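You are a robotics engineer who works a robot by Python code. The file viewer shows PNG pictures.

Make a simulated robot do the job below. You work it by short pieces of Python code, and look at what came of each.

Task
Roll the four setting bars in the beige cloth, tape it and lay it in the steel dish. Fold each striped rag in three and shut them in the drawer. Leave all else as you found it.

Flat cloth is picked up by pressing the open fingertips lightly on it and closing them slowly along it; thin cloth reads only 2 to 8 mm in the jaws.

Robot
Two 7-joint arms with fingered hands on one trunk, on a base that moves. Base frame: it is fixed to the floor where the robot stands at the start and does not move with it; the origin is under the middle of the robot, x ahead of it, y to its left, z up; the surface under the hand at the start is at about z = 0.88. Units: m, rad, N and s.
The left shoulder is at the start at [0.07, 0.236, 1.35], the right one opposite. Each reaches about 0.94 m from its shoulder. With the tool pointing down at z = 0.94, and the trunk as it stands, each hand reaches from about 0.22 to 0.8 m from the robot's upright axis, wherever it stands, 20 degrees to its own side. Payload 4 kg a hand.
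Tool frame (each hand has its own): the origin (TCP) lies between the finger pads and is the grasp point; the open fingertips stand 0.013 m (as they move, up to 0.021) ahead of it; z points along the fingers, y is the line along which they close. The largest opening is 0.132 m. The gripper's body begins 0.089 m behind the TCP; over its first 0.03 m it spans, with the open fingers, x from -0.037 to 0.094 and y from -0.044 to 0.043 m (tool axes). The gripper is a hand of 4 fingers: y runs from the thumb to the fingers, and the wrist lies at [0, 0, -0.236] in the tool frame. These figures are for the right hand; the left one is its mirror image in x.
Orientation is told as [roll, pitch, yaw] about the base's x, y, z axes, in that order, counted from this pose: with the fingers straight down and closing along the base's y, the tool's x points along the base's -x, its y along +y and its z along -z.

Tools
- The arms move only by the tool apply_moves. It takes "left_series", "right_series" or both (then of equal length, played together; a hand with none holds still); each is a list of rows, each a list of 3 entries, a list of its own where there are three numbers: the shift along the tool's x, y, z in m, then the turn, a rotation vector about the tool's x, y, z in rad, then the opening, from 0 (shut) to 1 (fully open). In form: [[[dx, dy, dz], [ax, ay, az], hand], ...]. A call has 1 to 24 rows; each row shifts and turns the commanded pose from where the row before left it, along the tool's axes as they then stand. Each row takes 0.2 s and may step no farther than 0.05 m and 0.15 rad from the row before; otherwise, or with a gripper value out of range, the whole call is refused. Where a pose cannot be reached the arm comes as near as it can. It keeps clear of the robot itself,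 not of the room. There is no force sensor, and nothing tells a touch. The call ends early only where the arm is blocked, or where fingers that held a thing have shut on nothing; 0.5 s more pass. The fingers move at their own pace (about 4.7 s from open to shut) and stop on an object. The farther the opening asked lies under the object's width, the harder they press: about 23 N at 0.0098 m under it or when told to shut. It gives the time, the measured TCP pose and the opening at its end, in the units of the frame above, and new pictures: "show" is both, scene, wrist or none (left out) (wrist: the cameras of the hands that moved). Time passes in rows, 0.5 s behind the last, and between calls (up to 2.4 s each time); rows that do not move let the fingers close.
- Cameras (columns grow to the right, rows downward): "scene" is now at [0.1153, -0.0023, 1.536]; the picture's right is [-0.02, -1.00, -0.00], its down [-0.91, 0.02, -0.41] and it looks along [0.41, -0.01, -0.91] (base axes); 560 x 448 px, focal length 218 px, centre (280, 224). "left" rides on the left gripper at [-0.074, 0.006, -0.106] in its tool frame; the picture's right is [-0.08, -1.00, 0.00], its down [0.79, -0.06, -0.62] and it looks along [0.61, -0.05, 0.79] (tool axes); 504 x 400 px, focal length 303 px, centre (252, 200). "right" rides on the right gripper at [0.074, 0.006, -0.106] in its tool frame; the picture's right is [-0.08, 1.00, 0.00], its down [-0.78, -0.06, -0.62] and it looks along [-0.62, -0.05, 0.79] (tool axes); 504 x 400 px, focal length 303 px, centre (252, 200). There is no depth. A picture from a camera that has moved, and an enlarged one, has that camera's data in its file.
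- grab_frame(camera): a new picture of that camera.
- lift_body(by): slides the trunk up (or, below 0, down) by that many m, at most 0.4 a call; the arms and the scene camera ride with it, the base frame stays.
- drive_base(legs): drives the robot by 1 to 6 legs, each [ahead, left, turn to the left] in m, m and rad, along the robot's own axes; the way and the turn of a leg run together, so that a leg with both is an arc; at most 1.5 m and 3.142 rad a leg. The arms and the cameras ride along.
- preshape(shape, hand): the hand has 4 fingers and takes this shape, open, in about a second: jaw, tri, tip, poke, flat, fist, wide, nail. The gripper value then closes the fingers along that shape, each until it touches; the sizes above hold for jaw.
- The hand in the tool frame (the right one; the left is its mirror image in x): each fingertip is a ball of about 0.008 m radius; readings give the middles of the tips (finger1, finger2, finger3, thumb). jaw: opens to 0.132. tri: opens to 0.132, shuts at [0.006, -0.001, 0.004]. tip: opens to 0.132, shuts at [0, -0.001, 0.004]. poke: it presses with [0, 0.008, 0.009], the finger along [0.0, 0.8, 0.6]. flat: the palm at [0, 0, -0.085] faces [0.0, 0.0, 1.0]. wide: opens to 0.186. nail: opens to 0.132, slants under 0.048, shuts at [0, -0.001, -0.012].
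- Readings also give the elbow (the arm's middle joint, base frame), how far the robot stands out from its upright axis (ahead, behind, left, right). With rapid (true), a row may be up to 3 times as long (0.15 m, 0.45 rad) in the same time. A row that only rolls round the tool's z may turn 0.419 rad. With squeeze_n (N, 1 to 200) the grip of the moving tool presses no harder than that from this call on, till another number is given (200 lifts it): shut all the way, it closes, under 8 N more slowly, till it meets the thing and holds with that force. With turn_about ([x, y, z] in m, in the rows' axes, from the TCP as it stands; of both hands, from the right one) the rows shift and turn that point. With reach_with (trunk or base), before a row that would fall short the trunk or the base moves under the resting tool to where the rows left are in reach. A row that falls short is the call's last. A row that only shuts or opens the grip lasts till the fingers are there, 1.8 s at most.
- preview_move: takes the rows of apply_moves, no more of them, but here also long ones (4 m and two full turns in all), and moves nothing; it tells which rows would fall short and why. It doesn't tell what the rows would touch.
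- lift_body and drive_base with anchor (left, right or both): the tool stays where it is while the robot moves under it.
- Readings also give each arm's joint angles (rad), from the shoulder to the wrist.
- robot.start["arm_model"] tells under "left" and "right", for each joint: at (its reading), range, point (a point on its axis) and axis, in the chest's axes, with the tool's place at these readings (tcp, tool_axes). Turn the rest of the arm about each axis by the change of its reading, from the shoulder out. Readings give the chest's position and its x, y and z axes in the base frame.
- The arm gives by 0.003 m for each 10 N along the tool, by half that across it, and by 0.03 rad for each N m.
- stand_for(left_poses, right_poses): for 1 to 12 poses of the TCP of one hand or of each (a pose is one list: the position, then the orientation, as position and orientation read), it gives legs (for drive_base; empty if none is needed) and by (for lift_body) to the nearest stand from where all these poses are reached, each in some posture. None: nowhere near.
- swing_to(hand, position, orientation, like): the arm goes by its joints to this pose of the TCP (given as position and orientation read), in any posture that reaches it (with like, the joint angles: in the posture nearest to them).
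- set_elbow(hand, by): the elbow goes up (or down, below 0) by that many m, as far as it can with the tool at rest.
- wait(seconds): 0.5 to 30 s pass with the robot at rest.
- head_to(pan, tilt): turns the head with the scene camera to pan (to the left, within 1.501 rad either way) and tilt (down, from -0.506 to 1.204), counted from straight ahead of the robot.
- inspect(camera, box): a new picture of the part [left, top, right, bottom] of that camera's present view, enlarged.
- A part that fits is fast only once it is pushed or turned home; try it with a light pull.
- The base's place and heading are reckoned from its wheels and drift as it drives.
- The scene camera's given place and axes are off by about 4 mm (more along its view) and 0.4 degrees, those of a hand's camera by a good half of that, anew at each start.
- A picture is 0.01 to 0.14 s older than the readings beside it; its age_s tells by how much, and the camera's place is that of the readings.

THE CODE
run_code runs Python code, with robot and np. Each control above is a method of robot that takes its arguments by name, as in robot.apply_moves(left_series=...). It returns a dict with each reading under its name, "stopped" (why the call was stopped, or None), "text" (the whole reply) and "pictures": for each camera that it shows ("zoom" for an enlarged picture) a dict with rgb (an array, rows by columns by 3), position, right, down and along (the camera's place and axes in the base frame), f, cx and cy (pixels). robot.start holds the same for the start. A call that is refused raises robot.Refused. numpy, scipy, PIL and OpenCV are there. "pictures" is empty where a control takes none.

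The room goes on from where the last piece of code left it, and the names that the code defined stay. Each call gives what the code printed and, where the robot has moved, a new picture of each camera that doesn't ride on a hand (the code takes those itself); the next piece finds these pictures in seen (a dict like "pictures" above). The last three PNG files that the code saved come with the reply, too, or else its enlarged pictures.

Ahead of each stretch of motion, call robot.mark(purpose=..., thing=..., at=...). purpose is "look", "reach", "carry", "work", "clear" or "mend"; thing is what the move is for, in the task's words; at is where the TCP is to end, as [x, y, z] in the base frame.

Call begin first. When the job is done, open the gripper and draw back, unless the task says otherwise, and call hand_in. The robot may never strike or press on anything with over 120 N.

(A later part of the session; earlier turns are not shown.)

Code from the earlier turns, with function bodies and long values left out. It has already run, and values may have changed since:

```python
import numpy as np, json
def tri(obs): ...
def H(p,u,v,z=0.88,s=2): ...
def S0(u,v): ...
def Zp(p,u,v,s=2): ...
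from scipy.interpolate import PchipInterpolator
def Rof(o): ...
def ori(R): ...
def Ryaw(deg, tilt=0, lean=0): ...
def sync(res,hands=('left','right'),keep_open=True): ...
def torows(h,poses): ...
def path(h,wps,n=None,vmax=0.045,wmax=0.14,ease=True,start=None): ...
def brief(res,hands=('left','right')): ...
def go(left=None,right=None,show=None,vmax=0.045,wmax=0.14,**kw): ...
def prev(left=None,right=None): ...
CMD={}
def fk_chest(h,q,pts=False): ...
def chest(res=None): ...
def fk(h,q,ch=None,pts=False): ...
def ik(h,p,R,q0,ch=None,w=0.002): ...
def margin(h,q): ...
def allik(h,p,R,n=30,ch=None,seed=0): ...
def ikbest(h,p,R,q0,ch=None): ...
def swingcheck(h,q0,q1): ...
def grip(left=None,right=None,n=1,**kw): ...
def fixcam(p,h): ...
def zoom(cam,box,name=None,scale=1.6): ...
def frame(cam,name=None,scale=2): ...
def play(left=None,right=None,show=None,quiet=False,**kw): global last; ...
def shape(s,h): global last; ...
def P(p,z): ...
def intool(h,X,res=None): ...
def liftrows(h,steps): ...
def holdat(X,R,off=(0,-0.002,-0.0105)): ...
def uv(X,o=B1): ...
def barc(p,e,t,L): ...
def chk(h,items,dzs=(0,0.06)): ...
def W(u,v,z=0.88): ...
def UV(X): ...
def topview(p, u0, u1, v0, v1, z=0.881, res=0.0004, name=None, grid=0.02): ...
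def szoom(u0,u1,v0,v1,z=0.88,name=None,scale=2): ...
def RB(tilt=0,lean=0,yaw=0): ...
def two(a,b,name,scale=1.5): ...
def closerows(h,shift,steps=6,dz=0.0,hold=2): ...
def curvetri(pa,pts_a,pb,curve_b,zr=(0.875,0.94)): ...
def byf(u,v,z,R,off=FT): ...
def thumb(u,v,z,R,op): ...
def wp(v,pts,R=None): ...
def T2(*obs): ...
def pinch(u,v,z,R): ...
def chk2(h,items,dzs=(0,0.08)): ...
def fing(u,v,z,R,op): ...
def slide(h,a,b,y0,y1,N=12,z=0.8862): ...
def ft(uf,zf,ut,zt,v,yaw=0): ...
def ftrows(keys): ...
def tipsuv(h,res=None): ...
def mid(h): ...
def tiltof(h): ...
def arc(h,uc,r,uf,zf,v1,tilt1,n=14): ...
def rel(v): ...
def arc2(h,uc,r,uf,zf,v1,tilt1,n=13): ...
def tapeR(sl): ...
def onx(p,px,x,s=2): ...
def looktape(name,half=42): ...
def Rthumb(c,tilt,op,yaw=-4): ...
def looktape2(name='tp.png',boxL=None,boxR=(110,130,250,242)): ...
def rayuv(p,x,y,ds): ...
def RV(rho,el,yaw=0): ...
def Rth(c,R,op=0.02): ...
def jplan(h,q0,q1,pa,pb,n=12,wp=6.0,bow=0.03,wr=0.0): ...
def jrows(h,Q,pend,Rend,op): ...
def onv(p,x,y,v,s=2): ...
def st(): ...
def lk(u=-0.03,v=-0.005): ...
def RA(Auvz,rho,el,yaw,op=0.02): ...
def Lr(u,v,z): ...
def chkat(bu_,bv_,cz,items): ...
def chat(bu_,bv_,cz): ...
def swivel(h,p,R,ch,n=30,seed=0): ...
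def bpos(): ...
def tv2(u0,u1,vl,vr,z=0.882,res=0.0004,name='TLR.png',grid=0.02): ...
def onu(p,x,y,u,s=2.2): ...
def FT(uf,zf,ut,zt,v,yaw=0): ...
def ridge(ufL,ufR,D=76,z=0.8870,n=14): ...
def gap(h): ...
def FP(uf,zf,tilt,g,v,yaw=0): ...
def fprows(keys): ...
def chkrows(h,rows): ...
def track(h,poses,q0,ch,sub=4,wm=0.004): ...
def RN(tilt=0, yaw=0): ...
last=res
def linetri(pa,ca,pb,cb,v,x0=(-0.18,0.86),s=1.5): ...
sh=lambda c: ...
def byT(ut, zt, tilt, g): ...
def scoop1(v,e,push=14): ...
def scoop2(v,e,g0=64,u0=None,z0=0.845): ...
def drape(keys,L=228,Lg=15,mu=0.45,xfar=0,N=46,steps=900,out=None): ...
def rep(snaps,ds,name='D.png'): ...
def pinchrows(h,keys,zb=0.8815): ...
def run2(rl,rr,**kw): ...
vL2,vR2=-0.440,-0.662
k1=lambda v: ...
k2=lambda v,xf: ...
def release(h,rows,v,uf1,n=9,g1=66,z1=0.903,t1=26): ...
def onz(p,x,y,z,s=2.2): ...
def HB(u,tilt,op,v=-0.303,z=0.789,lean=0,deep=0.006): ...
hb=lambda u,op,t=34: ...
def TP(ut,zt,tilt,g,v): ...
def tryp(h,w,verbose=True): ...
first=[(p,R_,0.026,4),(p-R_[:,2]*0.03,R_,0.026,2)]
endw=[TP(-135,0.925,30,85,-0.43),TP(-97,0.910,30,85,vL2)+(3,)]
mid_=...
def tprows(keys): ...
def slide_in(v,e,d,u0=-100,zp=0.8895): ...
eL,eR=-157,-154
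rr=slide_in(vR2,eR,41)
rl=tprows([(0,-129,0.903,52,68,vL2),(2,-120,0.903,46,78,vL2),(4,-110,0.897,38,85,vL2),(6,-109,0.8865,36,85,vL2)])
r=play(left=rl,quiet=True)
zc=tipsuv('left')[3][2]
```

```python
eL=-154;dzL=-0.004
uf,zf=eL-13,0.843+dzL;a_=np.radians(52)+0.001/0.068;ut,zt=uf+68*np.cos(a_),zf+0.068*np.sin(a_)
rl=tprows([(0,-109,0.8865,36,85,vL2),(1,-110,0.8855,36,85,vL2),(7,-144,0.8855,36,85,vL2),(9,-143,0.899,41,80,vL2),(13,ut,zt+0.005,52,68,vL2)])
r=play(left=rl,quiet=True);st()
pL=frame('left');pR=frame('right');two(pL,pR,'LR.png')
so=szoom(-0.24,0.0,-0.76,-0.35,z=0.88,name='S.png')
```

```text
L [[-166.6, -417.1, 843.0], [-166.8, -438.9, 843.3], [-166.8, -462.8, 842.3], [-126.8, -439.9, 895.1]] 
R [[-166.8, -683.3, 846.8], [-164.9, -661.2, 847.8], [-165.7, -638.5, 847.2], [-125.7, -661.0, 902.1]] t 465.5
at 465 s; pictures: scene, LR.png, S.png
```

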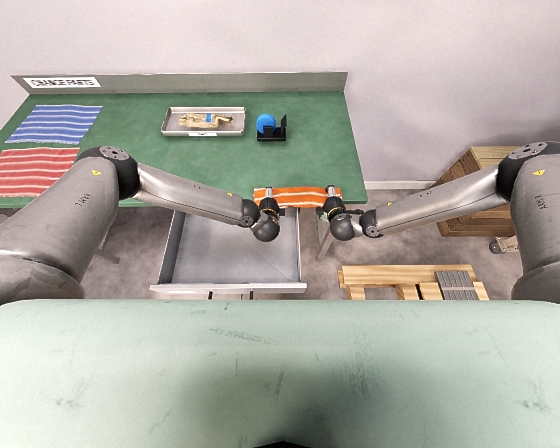

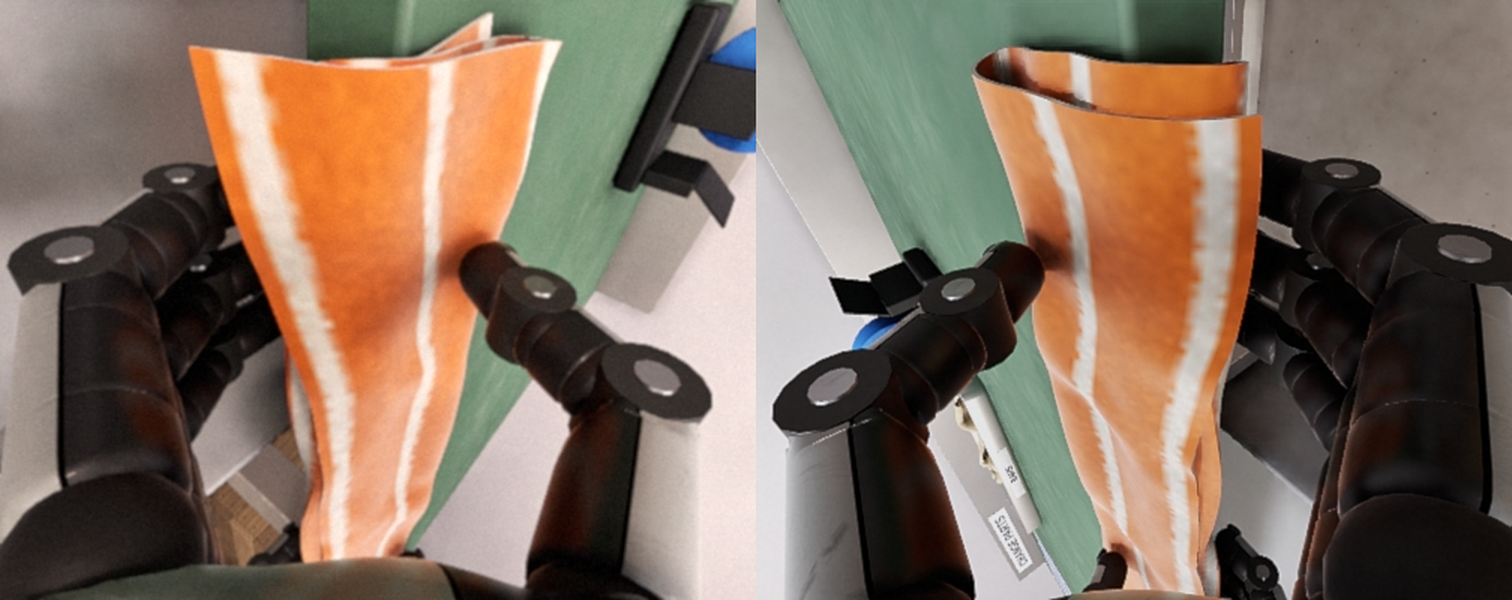

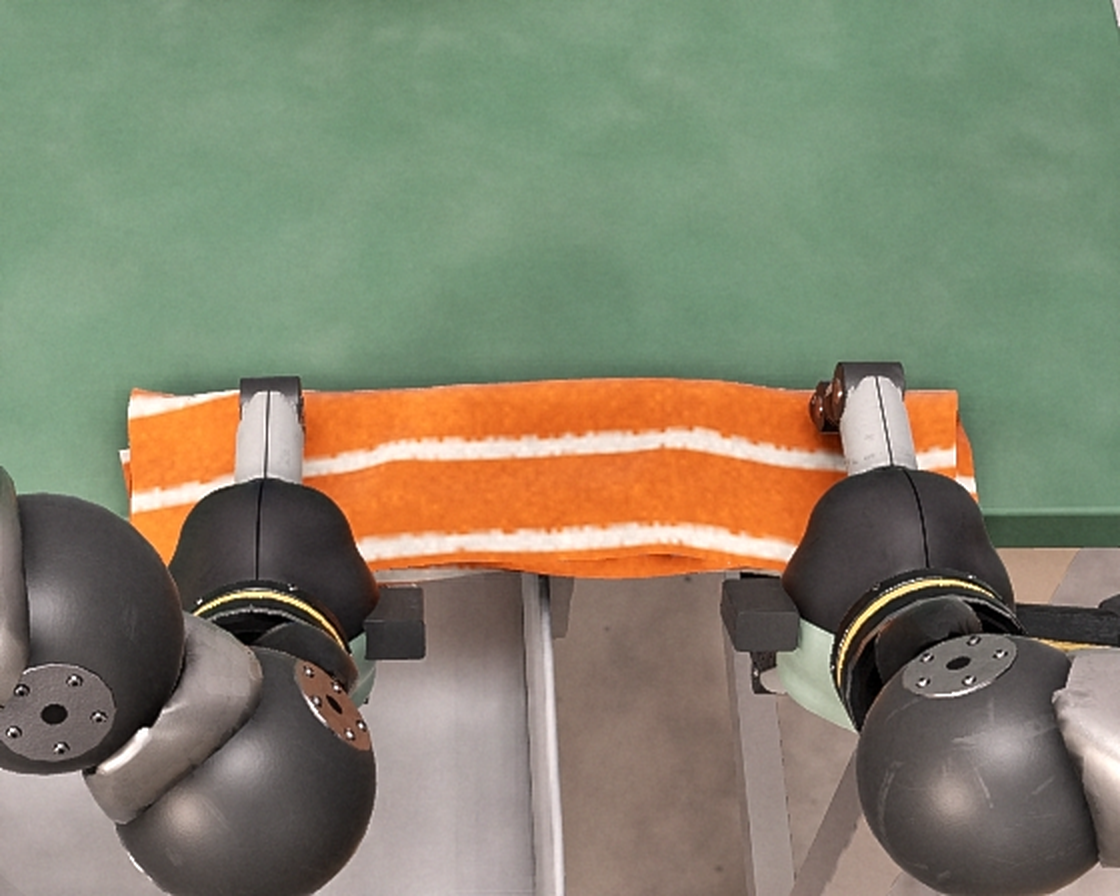

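```python
def scoop2(v,e,g0=68,z0=0.848,dz=0):
    return fprows([(0,e-13,z0+dz,52,g0,v),(2,e-15,0.858+dz,52,g0-10,v),(4,e-17,0.868+dz,52,g0-21,v),(6,e-17,0.875+dz,52,g0-32,v),(8,e-15,0.879+dz,52,max(22,g0-42),v),(10,e-14,0.881+dz,52,18,v),(13,e-14,0.881+dz,52,18,v)])
r=play(left=scoop2(vL2,eL,dz=dzL),right=scoop2(vR2,eR),quiet=True,squeeze_n=12);st();print(gap('left'),gap('right'))
pL=frame('left');pR=frame('right');two(pL,pR,'LR.png')
so=szoom(-0.24,0.0,-0.76,-0.35,z=0.88,name='S.png')
```

```text
L [[-167.4, -416.2, 879.1], [-171.3, -440.1, 872.3], [-167.9, -462.7, 878.8], [-162.7, -440.2, 889.5]] 
R [[-168.1, -684.7, 881.3], [-168.1, -661.0, 879.3], [-166.0, -638.2, 880.5], [-158.3, -660.9, 895.8]] t 470.0
19.3 19.2
at 470 s; pictures: scene, LR.png, S.png
```

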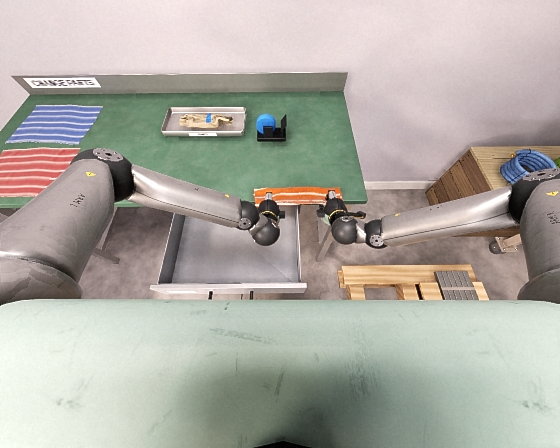

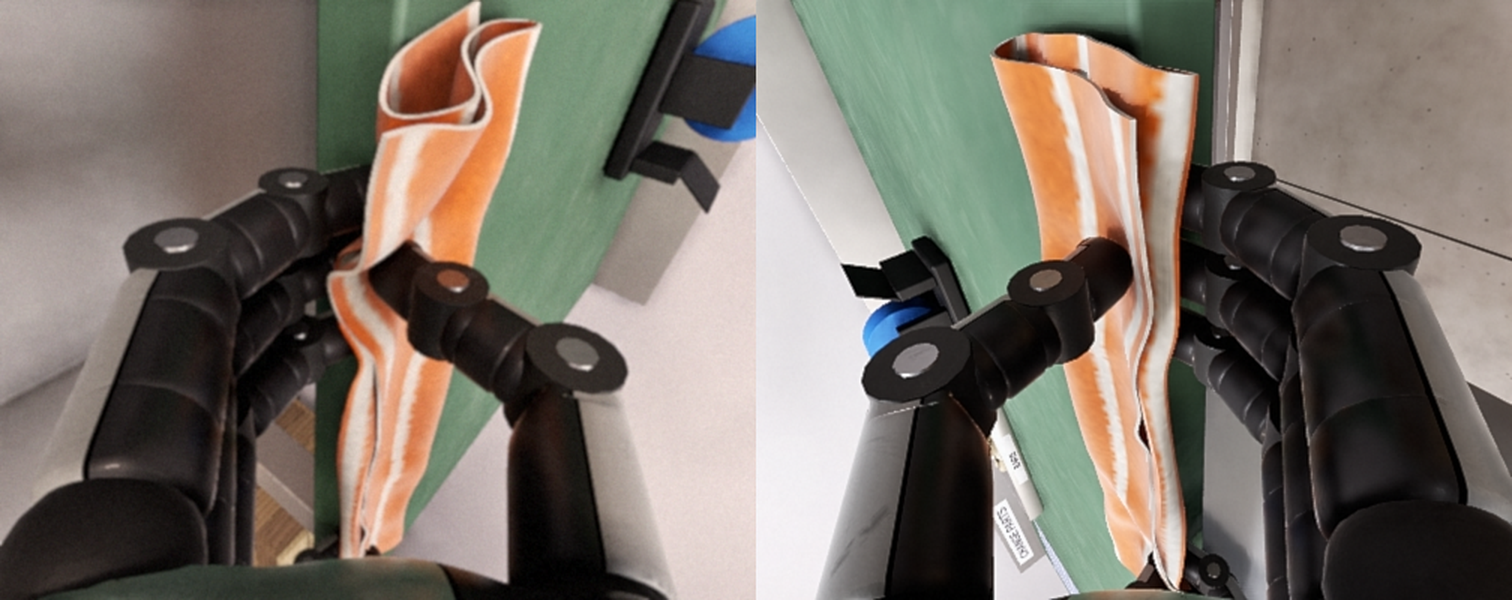

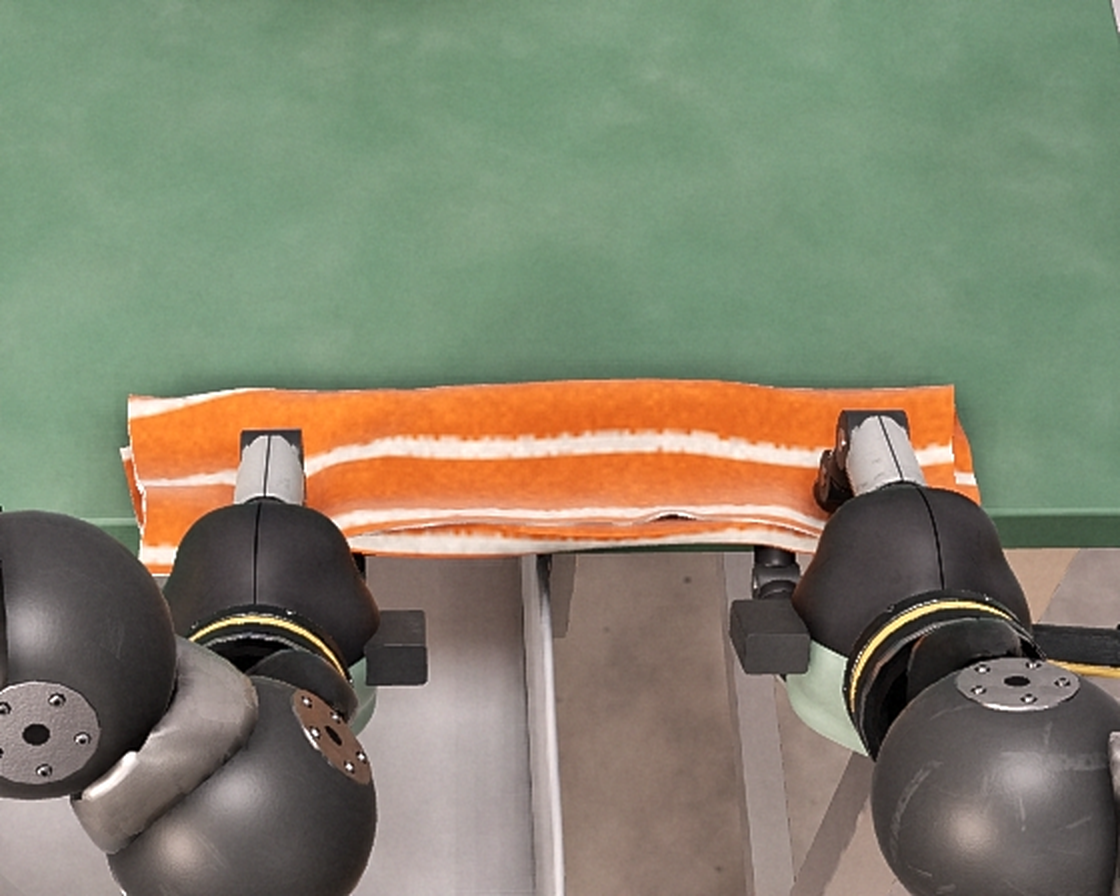

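```python
robot.mark(purpose='carry',thing='folded orange rag',at=[float(x) for x in W(-0.19,-0.203,0.775)])
rl=pinchrows('left',[(3,-178,25,50,vL2-0.002),(8,-225,62,40,vL2+0.025)]);rr=pinchrows('right',[(3,-174,28,50,vR2+0.002),(8,-225,64,40,vR2+0.029)])
r=run2(rl,rr)
if r:
    res=robot.drive_base(legs=[[0,0.17,0]]);last=res;sync(res)
    for h in ('left','right'): CMD[h][2]=0.0
    print(res['stopped'],bpos());st();print(gap('left'),gap('right'))
    pL=frame('left');pR=frame('right');two(pL,pR,'LR.png')
    dz4=zoom('scene',[185,175,375,305],'D.png',2.0)
```

```text
None (array([-0.7183, -0.3083]), np.float64(-0.58))
L [[-225.1, -221.5, 942.8], [-227.6, -244.8, 934.5], [-225.4, -267.1, 940.5], [-218.2, -244.5, 948.4]] 
R [[-224.7, -484.5, 944.4], [-229.8, -462.2, 936.2], [-223.5, -438.7, 945.0], [-219.0, -461.8, 951.2]] t 474.3
16.8 18.5
at 474 s; pictures: scene, LR.png, D.png
```

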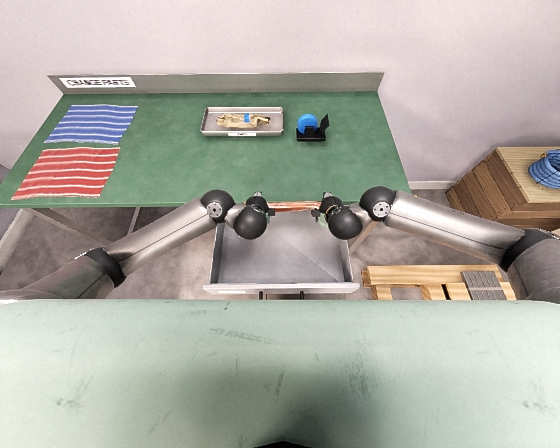

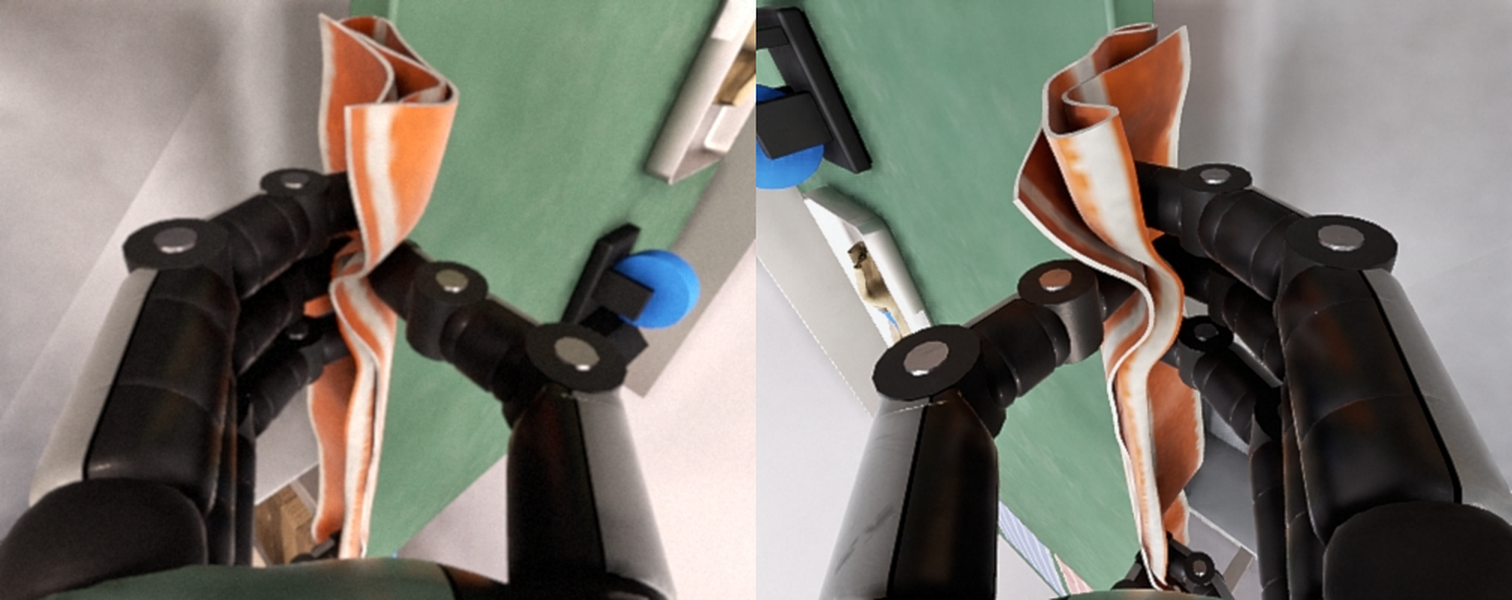

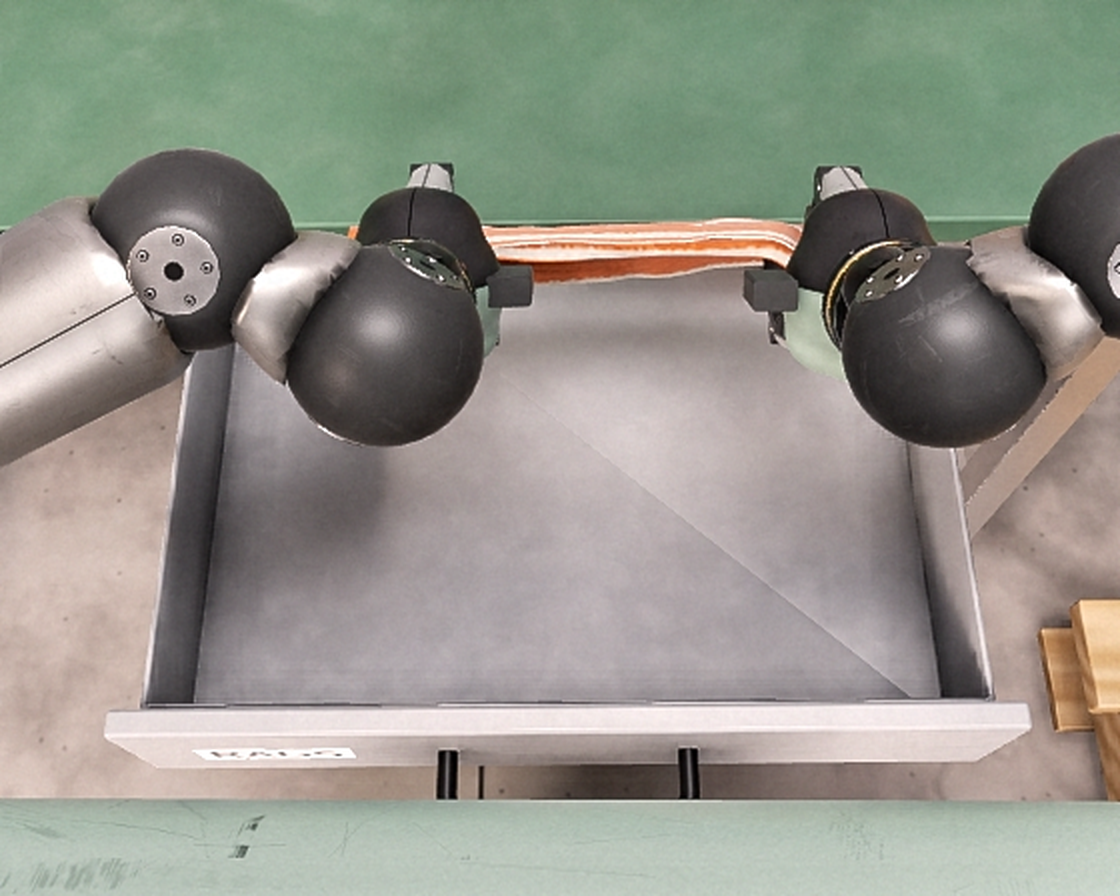

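```python
for z in (0.74,0.745,0.75): print(z,'floorL',onz(dz4,195,700,z,2),onz(dz4,235,350,z,2),'floorR',onz(dz4,940,695,z,2),onz(dz4,908,450,z,2))
print('walls',onz(dz4,146,705,0.835,2),onz(dz4,990,697,0.835,2),'front inner',onz(dz4,560,706,0.843,2),'slab',onz(dz4,560,222,0.879,2))
print('flap hem',[T2((pL,x1/1.5,y1/1.5),(pR,(x2-756)/1.5,y2/1.5)) for (x1,y1),(x2,y2) in (((318,538),(1187,27)),)])
print('flap corner L',onv(pL,320,13,-0.185,1.5),'R',onv(pR,1187-756,27,-0.515,1.5),'fold2 L',onv(pL,375,17,-0.185,1.5),'R',onv(pR,1150-756,25,-0.515,1.5))
print('slab top L',onz(pL,355,5,0.876,1.5),'R',onz(pR,1115-756,10,0.879,1.5))
```

```text
0.74 floorL [-428.8  -82.5  740. ] [-178.5  -81.3  740. ] floorR [-429.4 -557.8  740. ] [-260.5 -559.4  740. ]
0.745 floorL [-429.9  -83.9  745. ] [-181.   -82.7  745. ] floorR [-430.4 -556.3  745. ] [-262.6 -557.9  745. ]
0.75 floorL [-430.9  -85.3  750. ] [-183.6  -84.1  750. ] floorR [-431.5 -554.9  750. ] [-264.6 -556.4  750. ]
walls [-451.3  -81.7  835. ] [-450.5 -557.9  835. ] front inner [-455.3 -314.9  843. ] slab [-159.7 -317.3  879. ]
flap hem [(array([-0.211 , -0.5162,  0.8984]), array([0.0022, 0.0022]))]
flap corner L [-208.1 -185.   894.5] R [-204.1 -515.   892.4] fold2 L [-194.2 -185.   903.6] R [-187.7 -515.   890.2]
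slab top L [-180.5 -185.3  876. ] R [-162.3 -517.9  879. ]
at 474 s; pictures: none, as the robot has not moved
```

```python
ZF=0.742
vLd,vRd=-0.207,-0.425
def layk(v,u0,dz=0,t=42): return [(4,u0-26,128+dz,t,v),(8,u0,66+dz,t+2,v),(9,u0-2,56+dz,t+2,v),(12,u0-18,40+dz,t,v),(15,u0-30,30+dz,t-2,v)]
rl=pinchrows('left',layk(vLd,-180,-3),zb=ZF);rr=pinchrows('right',layk(vRd,-180),zb=ZF);print(chkrows('left',rl),chkrows('right',rr))
r=run2(rl,rr)
if r:
    st();print(gap('left'),gap('right'),last['left_joint angles'],last['right_joint angles'])
    pL=frame('left');pR=frame('right');two(pL,pR,'LR.png')
    dz4=zoom('scene',[205,185,355,285],'D.png',2.0)
```

```text
(np.float64(0.024), 0.014) (np.float64(0.024), 0.014)
L [[-212.2, -185.1, 770.5], [-214.6, -208.4, 762.2], [-212.1, -230.7, 768.0], [-205.0, -208.1, 776.0]] 
R [[-209.9, -448.1, 773.2], [-215.1, -425.9, 765.0], [-208.5, -401.7, 774.3], [-204.3, -425.4, 780.0]] t 478.3
16.8 18.5 [1.051, 0.466, -2.161, 1.648, -0.117, -1.079, -0.939] [0.977, 0.513, -2.072, 1.655, -0.019, -1.077, -1.129]
at 478 s; pictures: scene, LR.png, D.png
```

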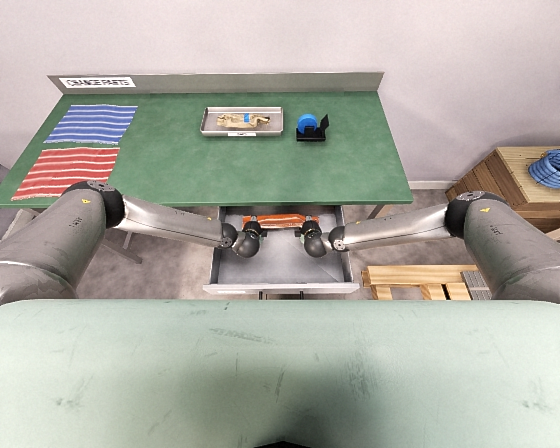

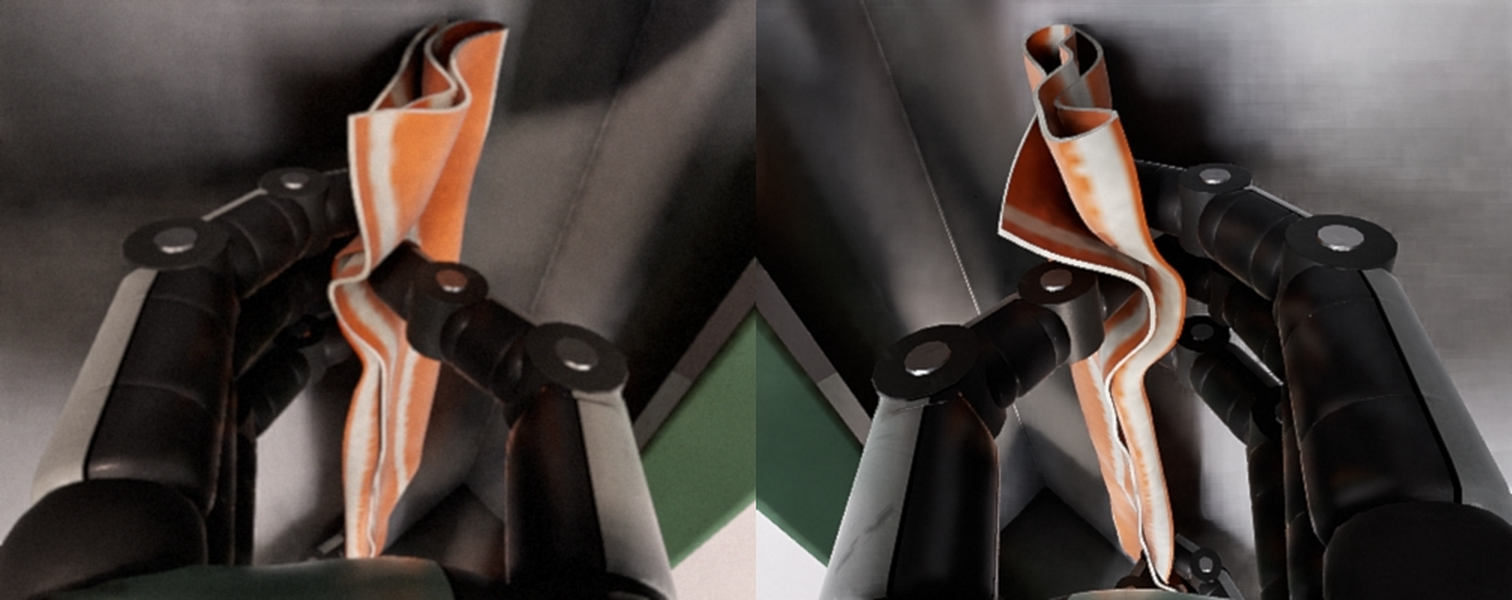

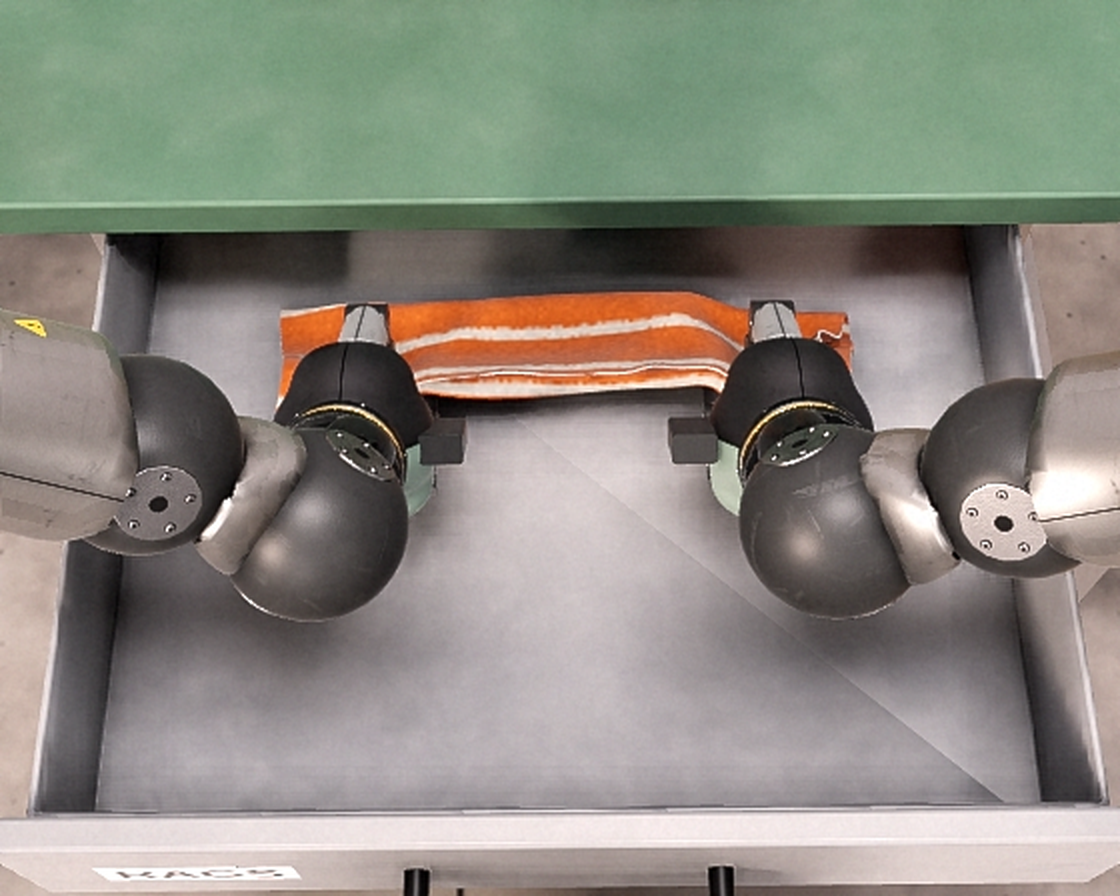

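```python
ps=frame('scene','S.png')
pL=frame('left');pR=frame('right')
two(pL,pR,'LR.png')
for h in ('left','right'): print(h,[np.round(t,4) for t in tipsuv(h)],gap(h),tiltof(h))
```

```text
left [array([-0.2122, -0.1851,  0.7705]), array([-0.2146, -0.2084,  0.7622]), array([-0.2121, -0.2307,  0.768 ]), array([-0.205 , -0.2081,  0.776 ])] 16.8 40.00000000000001
right [array([-0.2099, -0.4481,  0.7732]), array([-0.2151, -0.4259,  0.765 ]), array([-0.2085, -0.4017,  0.7743]), array([-0.2043, -0.4254,  0.78  ])] 18.5 40.00000000000001
at 478 s; pictures: S.png, LR.png
```

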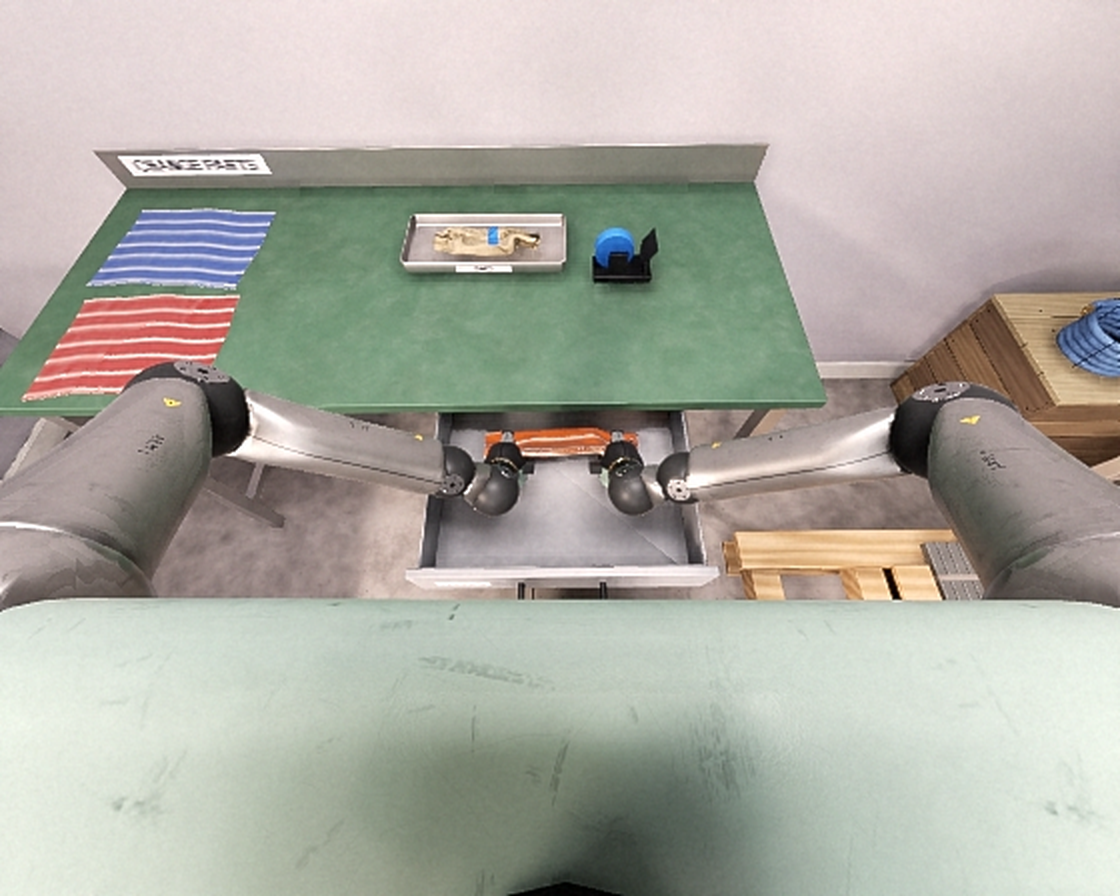

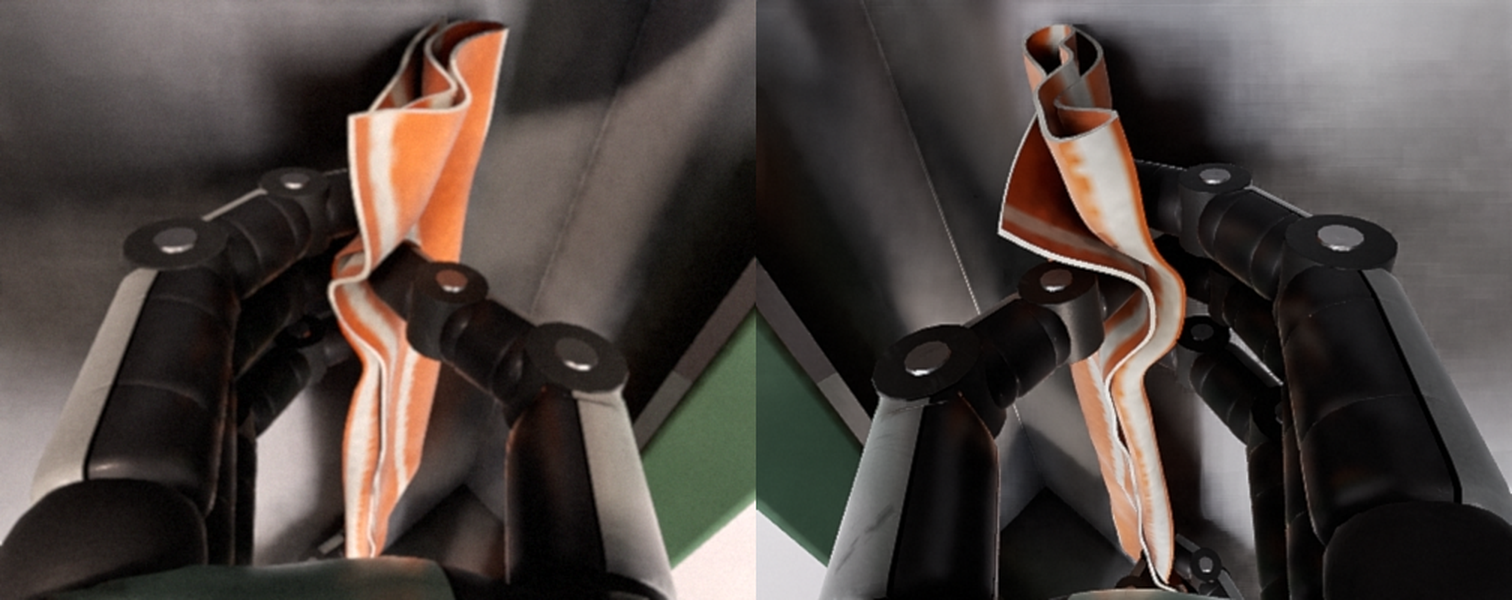

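```python
robot.mark(purpose='clear',thing='orange striped rag',at=W(-0.245,-0.316,0.78).tolist())
def rel2(h,v):
    X=UV(CMD[h][0]+CMD[h][1]@np.array([0,0.008,0.005]))
    z=X[2];u=X[0]*1000
    return fprows([(0,u,z,40,18,v),(3,u-7,z-0.006,40,32,v),(8,u-42,z-0.004,38,54,v),(10,u-50,z+0.004,36,56,v)])
rl=rel2('left',vLd);rr=rel2('right',vRd)
print(UV(CMD['left'][0]+CMD['left'][1]@np.array([0,0.008,0.005])),UV(CMD['right'][0]+CMD['right'][1]@np.array([0,0.008,0.005])))
res=run2(rl,rr)
st()
pL=frame('left');pR=frame('right');two(pL,pR,'LR.png')
z=szoom(-0.32,-0.05,-0.56,-0.08,z=0.75,name='Z.png')
```

```text
[-0.2133 -0.2069  0.7651] [-0.213  -0.4245  0.768 ]
L [[-263.4, -185.1, 770.0], [-262.9, -208.5, 769.3], [-262.9, -232.2, 769.1], [-219.1, -208.6, 803.9]] 
R [[-261.9, -449.1, 771.9], [-262.6, -427.4, 772.4], [-262.0, -404.6, 772.5], [-219.1, -426.6, 806.2]] t 480.8
at 481 s; pictures: scene, LR.png, Z.png
```

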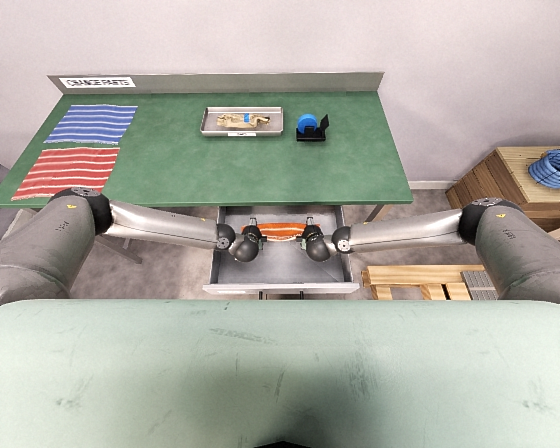

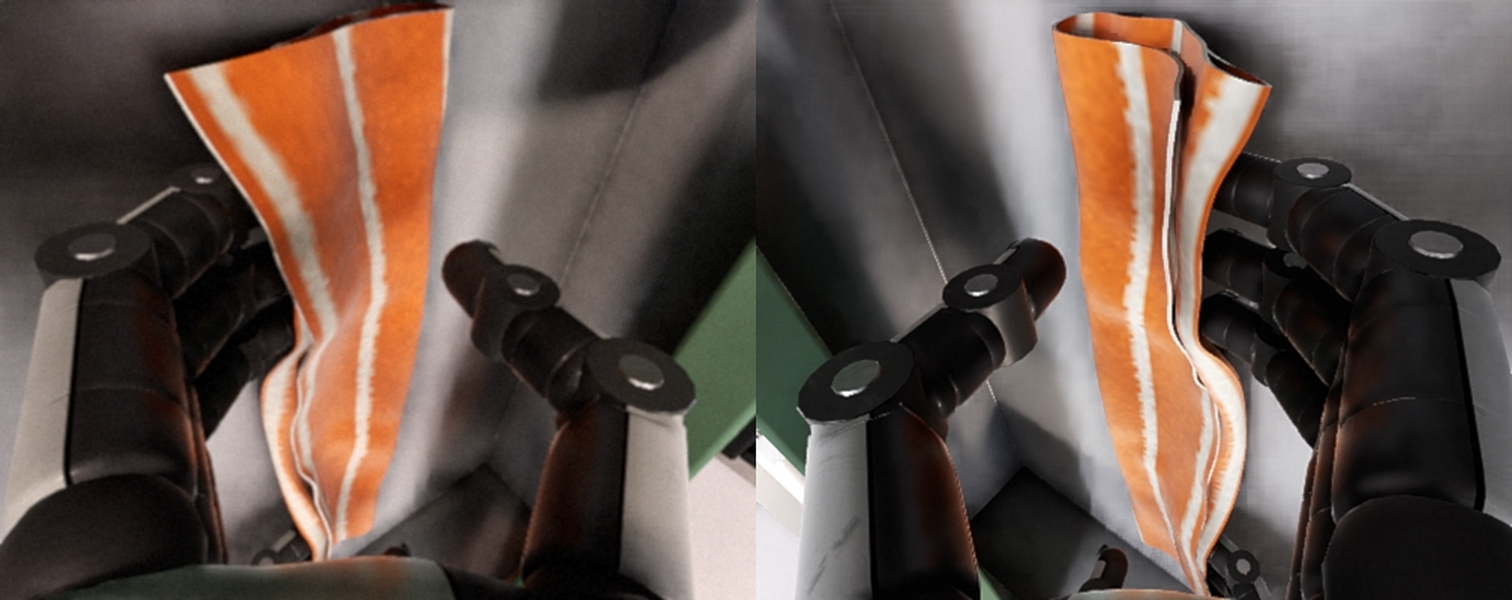

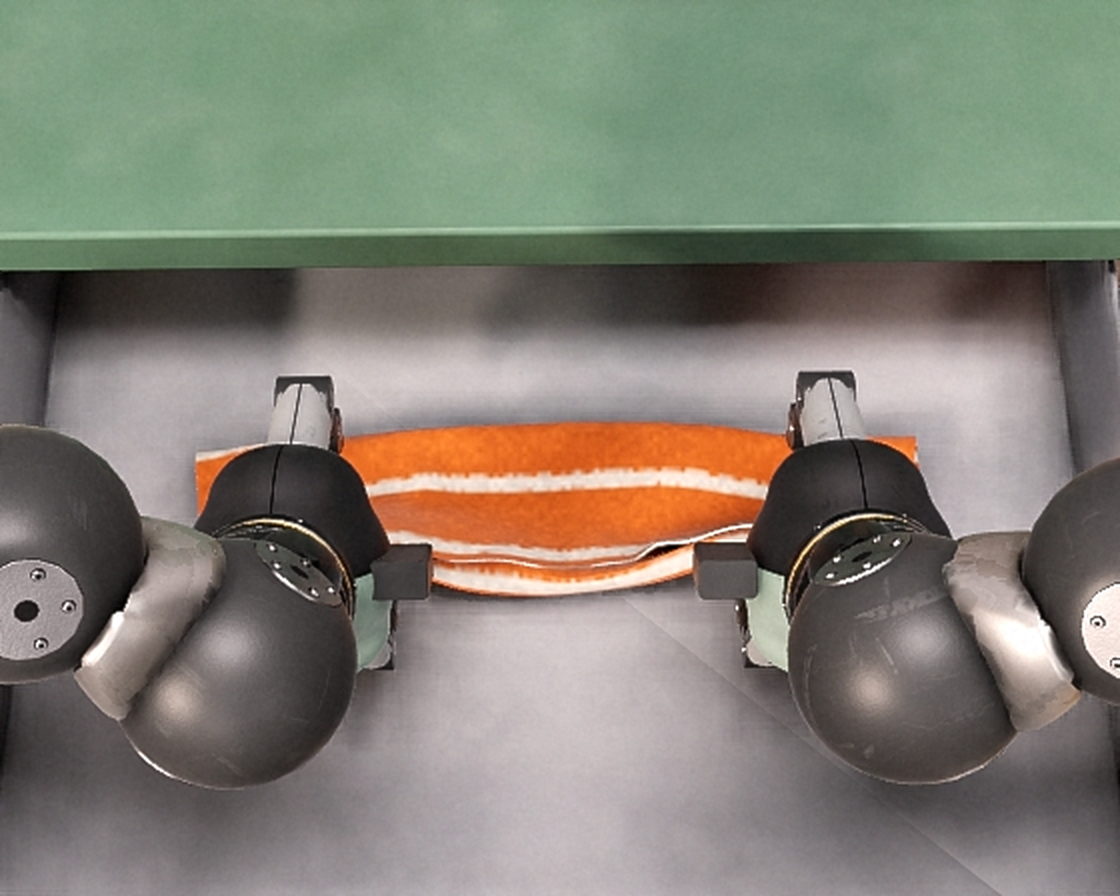

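```python
for x,y,zz in [(580,423,0.75),(580,480,0.752),(580,560,0.755),(580,597,0.752),(197,452,0.75),(915,438,0.75),(360,435,0.75),(770,435,0.75),(580,228,0.8795)]:
    print((x,y),onz(z,x,y,zz,2))
for nm,p,pts in (('L',pL,[(452,8),(440,200),(415,370),(375,535),(165,75),(290,290),(262,380)]),('R',pR,[(1053-756,25),(1080-756,200),(1095-756,370),(1150-756,545),(1270-756,88),(1205-756,250),(1245-756,420)])):
    for x,y in pts: print(nm,(x,y),onz(p,x,y,0.750,1.5),onz(p,x,y,0.77,1.5))
print(last['text'])
```

```text
(580, 423) [-182.4 -330.9  750. ]
(580, 480) [-212.5 -330.4  752. ]
(580, 560) [-253.1 -329.8  755. ]
(580, 597) [-269.5 -329.6  752. ]
(197, 452) [-195.9 -155.5  750. ]
(915, 438) [-191.4 -484.5  750. ]
(360, 435) [-187.8 -229.8  750. ]
(770, 435) [-189.3 -418.1  750. ]
(580, 228) [-159.4 -329.6  879.5]
L (452, 8) [-191.6 -144.8  750. ] [-211.1 -142.6  770. ]
L (440, 200) [-181.7 -214.4  750. ] [-202.7 -201.2  770. ]
L (415, 370) [-177.9 -321.6  750. ] [-199.5 -291.3  770. ]
L (375, 535) [-189.4 -509.6  750. ] [-209.2 -449.5  770. ]
L (165, 75) [-283.7 -159.4  750. ] [-288.6 -154.9  770. ]
L (290, 290) [-253.7 -235.5  750. ] [-263.4 -218.9  770. ]
L (262, 380) [-268.5 -276.7  750. ] [-275.8 -253.5  770. ]
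R (297, 25) [-183.9 -481.8  750. ] [-204.1 -484.8  770. ]
R (324, 200) [-183.2 -418.4  750. ] [-203.6 -431.5  770. ]
R (339, 370) [-173.1 -309.9  750. ] [-195.  -340.4  770. ]
R (394, 545) [-199.  -122.7  750. ] [-216.8 -183.1  770. ]
R (514, 88) [-261.  -467.9  750. ] [-269.  -473.1  770. ]
R (449, 250) [-242.6 -411.8  750. ] [-253.5 -426.   770. ]
R (489, 420) [-264.7 -329.2  750. ] [-272.  -356.6  770. ]
t: 480.8
left_position: [0.0972, -0.1193, 0.79]
left_orientation: [-0.63, -0.003, 1.731]
left_opening: 0.0358
left_shape: jaw
left_fingertips: [[-0.0235, 0.0271, 0.0051], [-0.0001, 0.0271, 0.0059], [0.0236, 0.0272, 0.0059], [0.0, -0.0287, 0.0037]]
left_joint angles: [1.011, 0.538, -2.053, 1.772, -0.262, -1.129, -0.916]
left_elbow: [-0.0909, 0.1371, 1.201]
right_position: [0.1322, -0.3344, 0.7924]
right_orientation: [-0.632, 0.004, 1.728]
right_opening: 0.0356
right_shape: jaw
right_fingertips: [[0.0225, 0.027, 0.0057], [0.0008, 0.0272, 0.0049], [-0.022, 0.0266, 0.0051], [0.0001, -0.0279, 0.0033]]
right_joint angles: [0.937, 0.586, -1.969, 1.782, -0.162, -1.124, -1.101]
right_elbow: [0.0089, -0.65, 1.1892]
left joints allow a turn about the tool's z of: [2.967, -5.236]
right joints allow a turn about the tool's z of: [4.887, -2.793]
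trunk travel left (down, up): [-0.859, 0.081]
robot x, y, heading: [-0.3552, -0.292, 0.147]
stands out: [0.51, 0.29, 0.47, 0.48]
chest position: [-0.3527, -0.2965, 1.3797]
chest axes: [[0.9889, 0.1484, -0.003], [-0.1484, 0.9889, 0.0], [0.003, 0.0004, 1.0]]
head pan, tilt: [0.0, 1.1]
at 481 s; pictures: none, as the robot has not moved
```

```python
robot.mark(purpose='work',thing='orange striped rag',at=W(-0.255,-0.316,0.757).tolist())
def cur(h):
    p,R_,o=CMD[h];op=o*0.132
    f=UV(p+R_@np.array([0,op/2+0.008,0.005]));t=UV(p+R_@np.array([0,-op/2-0.010,0.004]))
    return f[0]*1000,f[2],t[0]*1000,t[2],f[1]
def pin(h,v,dz):
    uf,zf,ut,zt,_=cur(h)
    return ftrows([(0,uf,zf,ut,zt,v,0),(4,-264,0.763+dz,-227,0.772+dz,v,0),(8,-268,0.758+dz,-231,0.7535+dz,v,0),(11,-283,0.759+dz,-231,0.753+dz,v,0)])
rl=pin('left',vLd,-0.003);rr=pin('right',vRd,0)
res=run2(rl,rr)
st();print(cur('left'),cur('right'))
pL=frame('left');pR=frame('right');two(pL,pR,'LR.png')
z=szoom(-0.32,-0.05,-0.56,-0.08,z=0.75,name='Z.png')
```

```text
L [[-282.0, -186.7, 763.1], [-282.7, -209.9, 763.0], [-281.6, -232.8, 763.8], [-233.7, -209.9, 760.0]] 
R [[-281.3, -448.2, 763.2], [-282.2, -424.5, 763.6], [-283.3, -401.5, 763.8], [-231.7, -424.6, 760.1]] t 483.6
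(np.float64(-283.0), np.float64(0.756), np.float64(-231.0), np.float64(0.75), np.float64(-0.207)) (np.float64(-283.0), np.float64(0.759), np.float64(-231.0), np.float64(0.753), np.float64(-0.425))
at 484 s; pictures: scene, LR.png, Z.png
```

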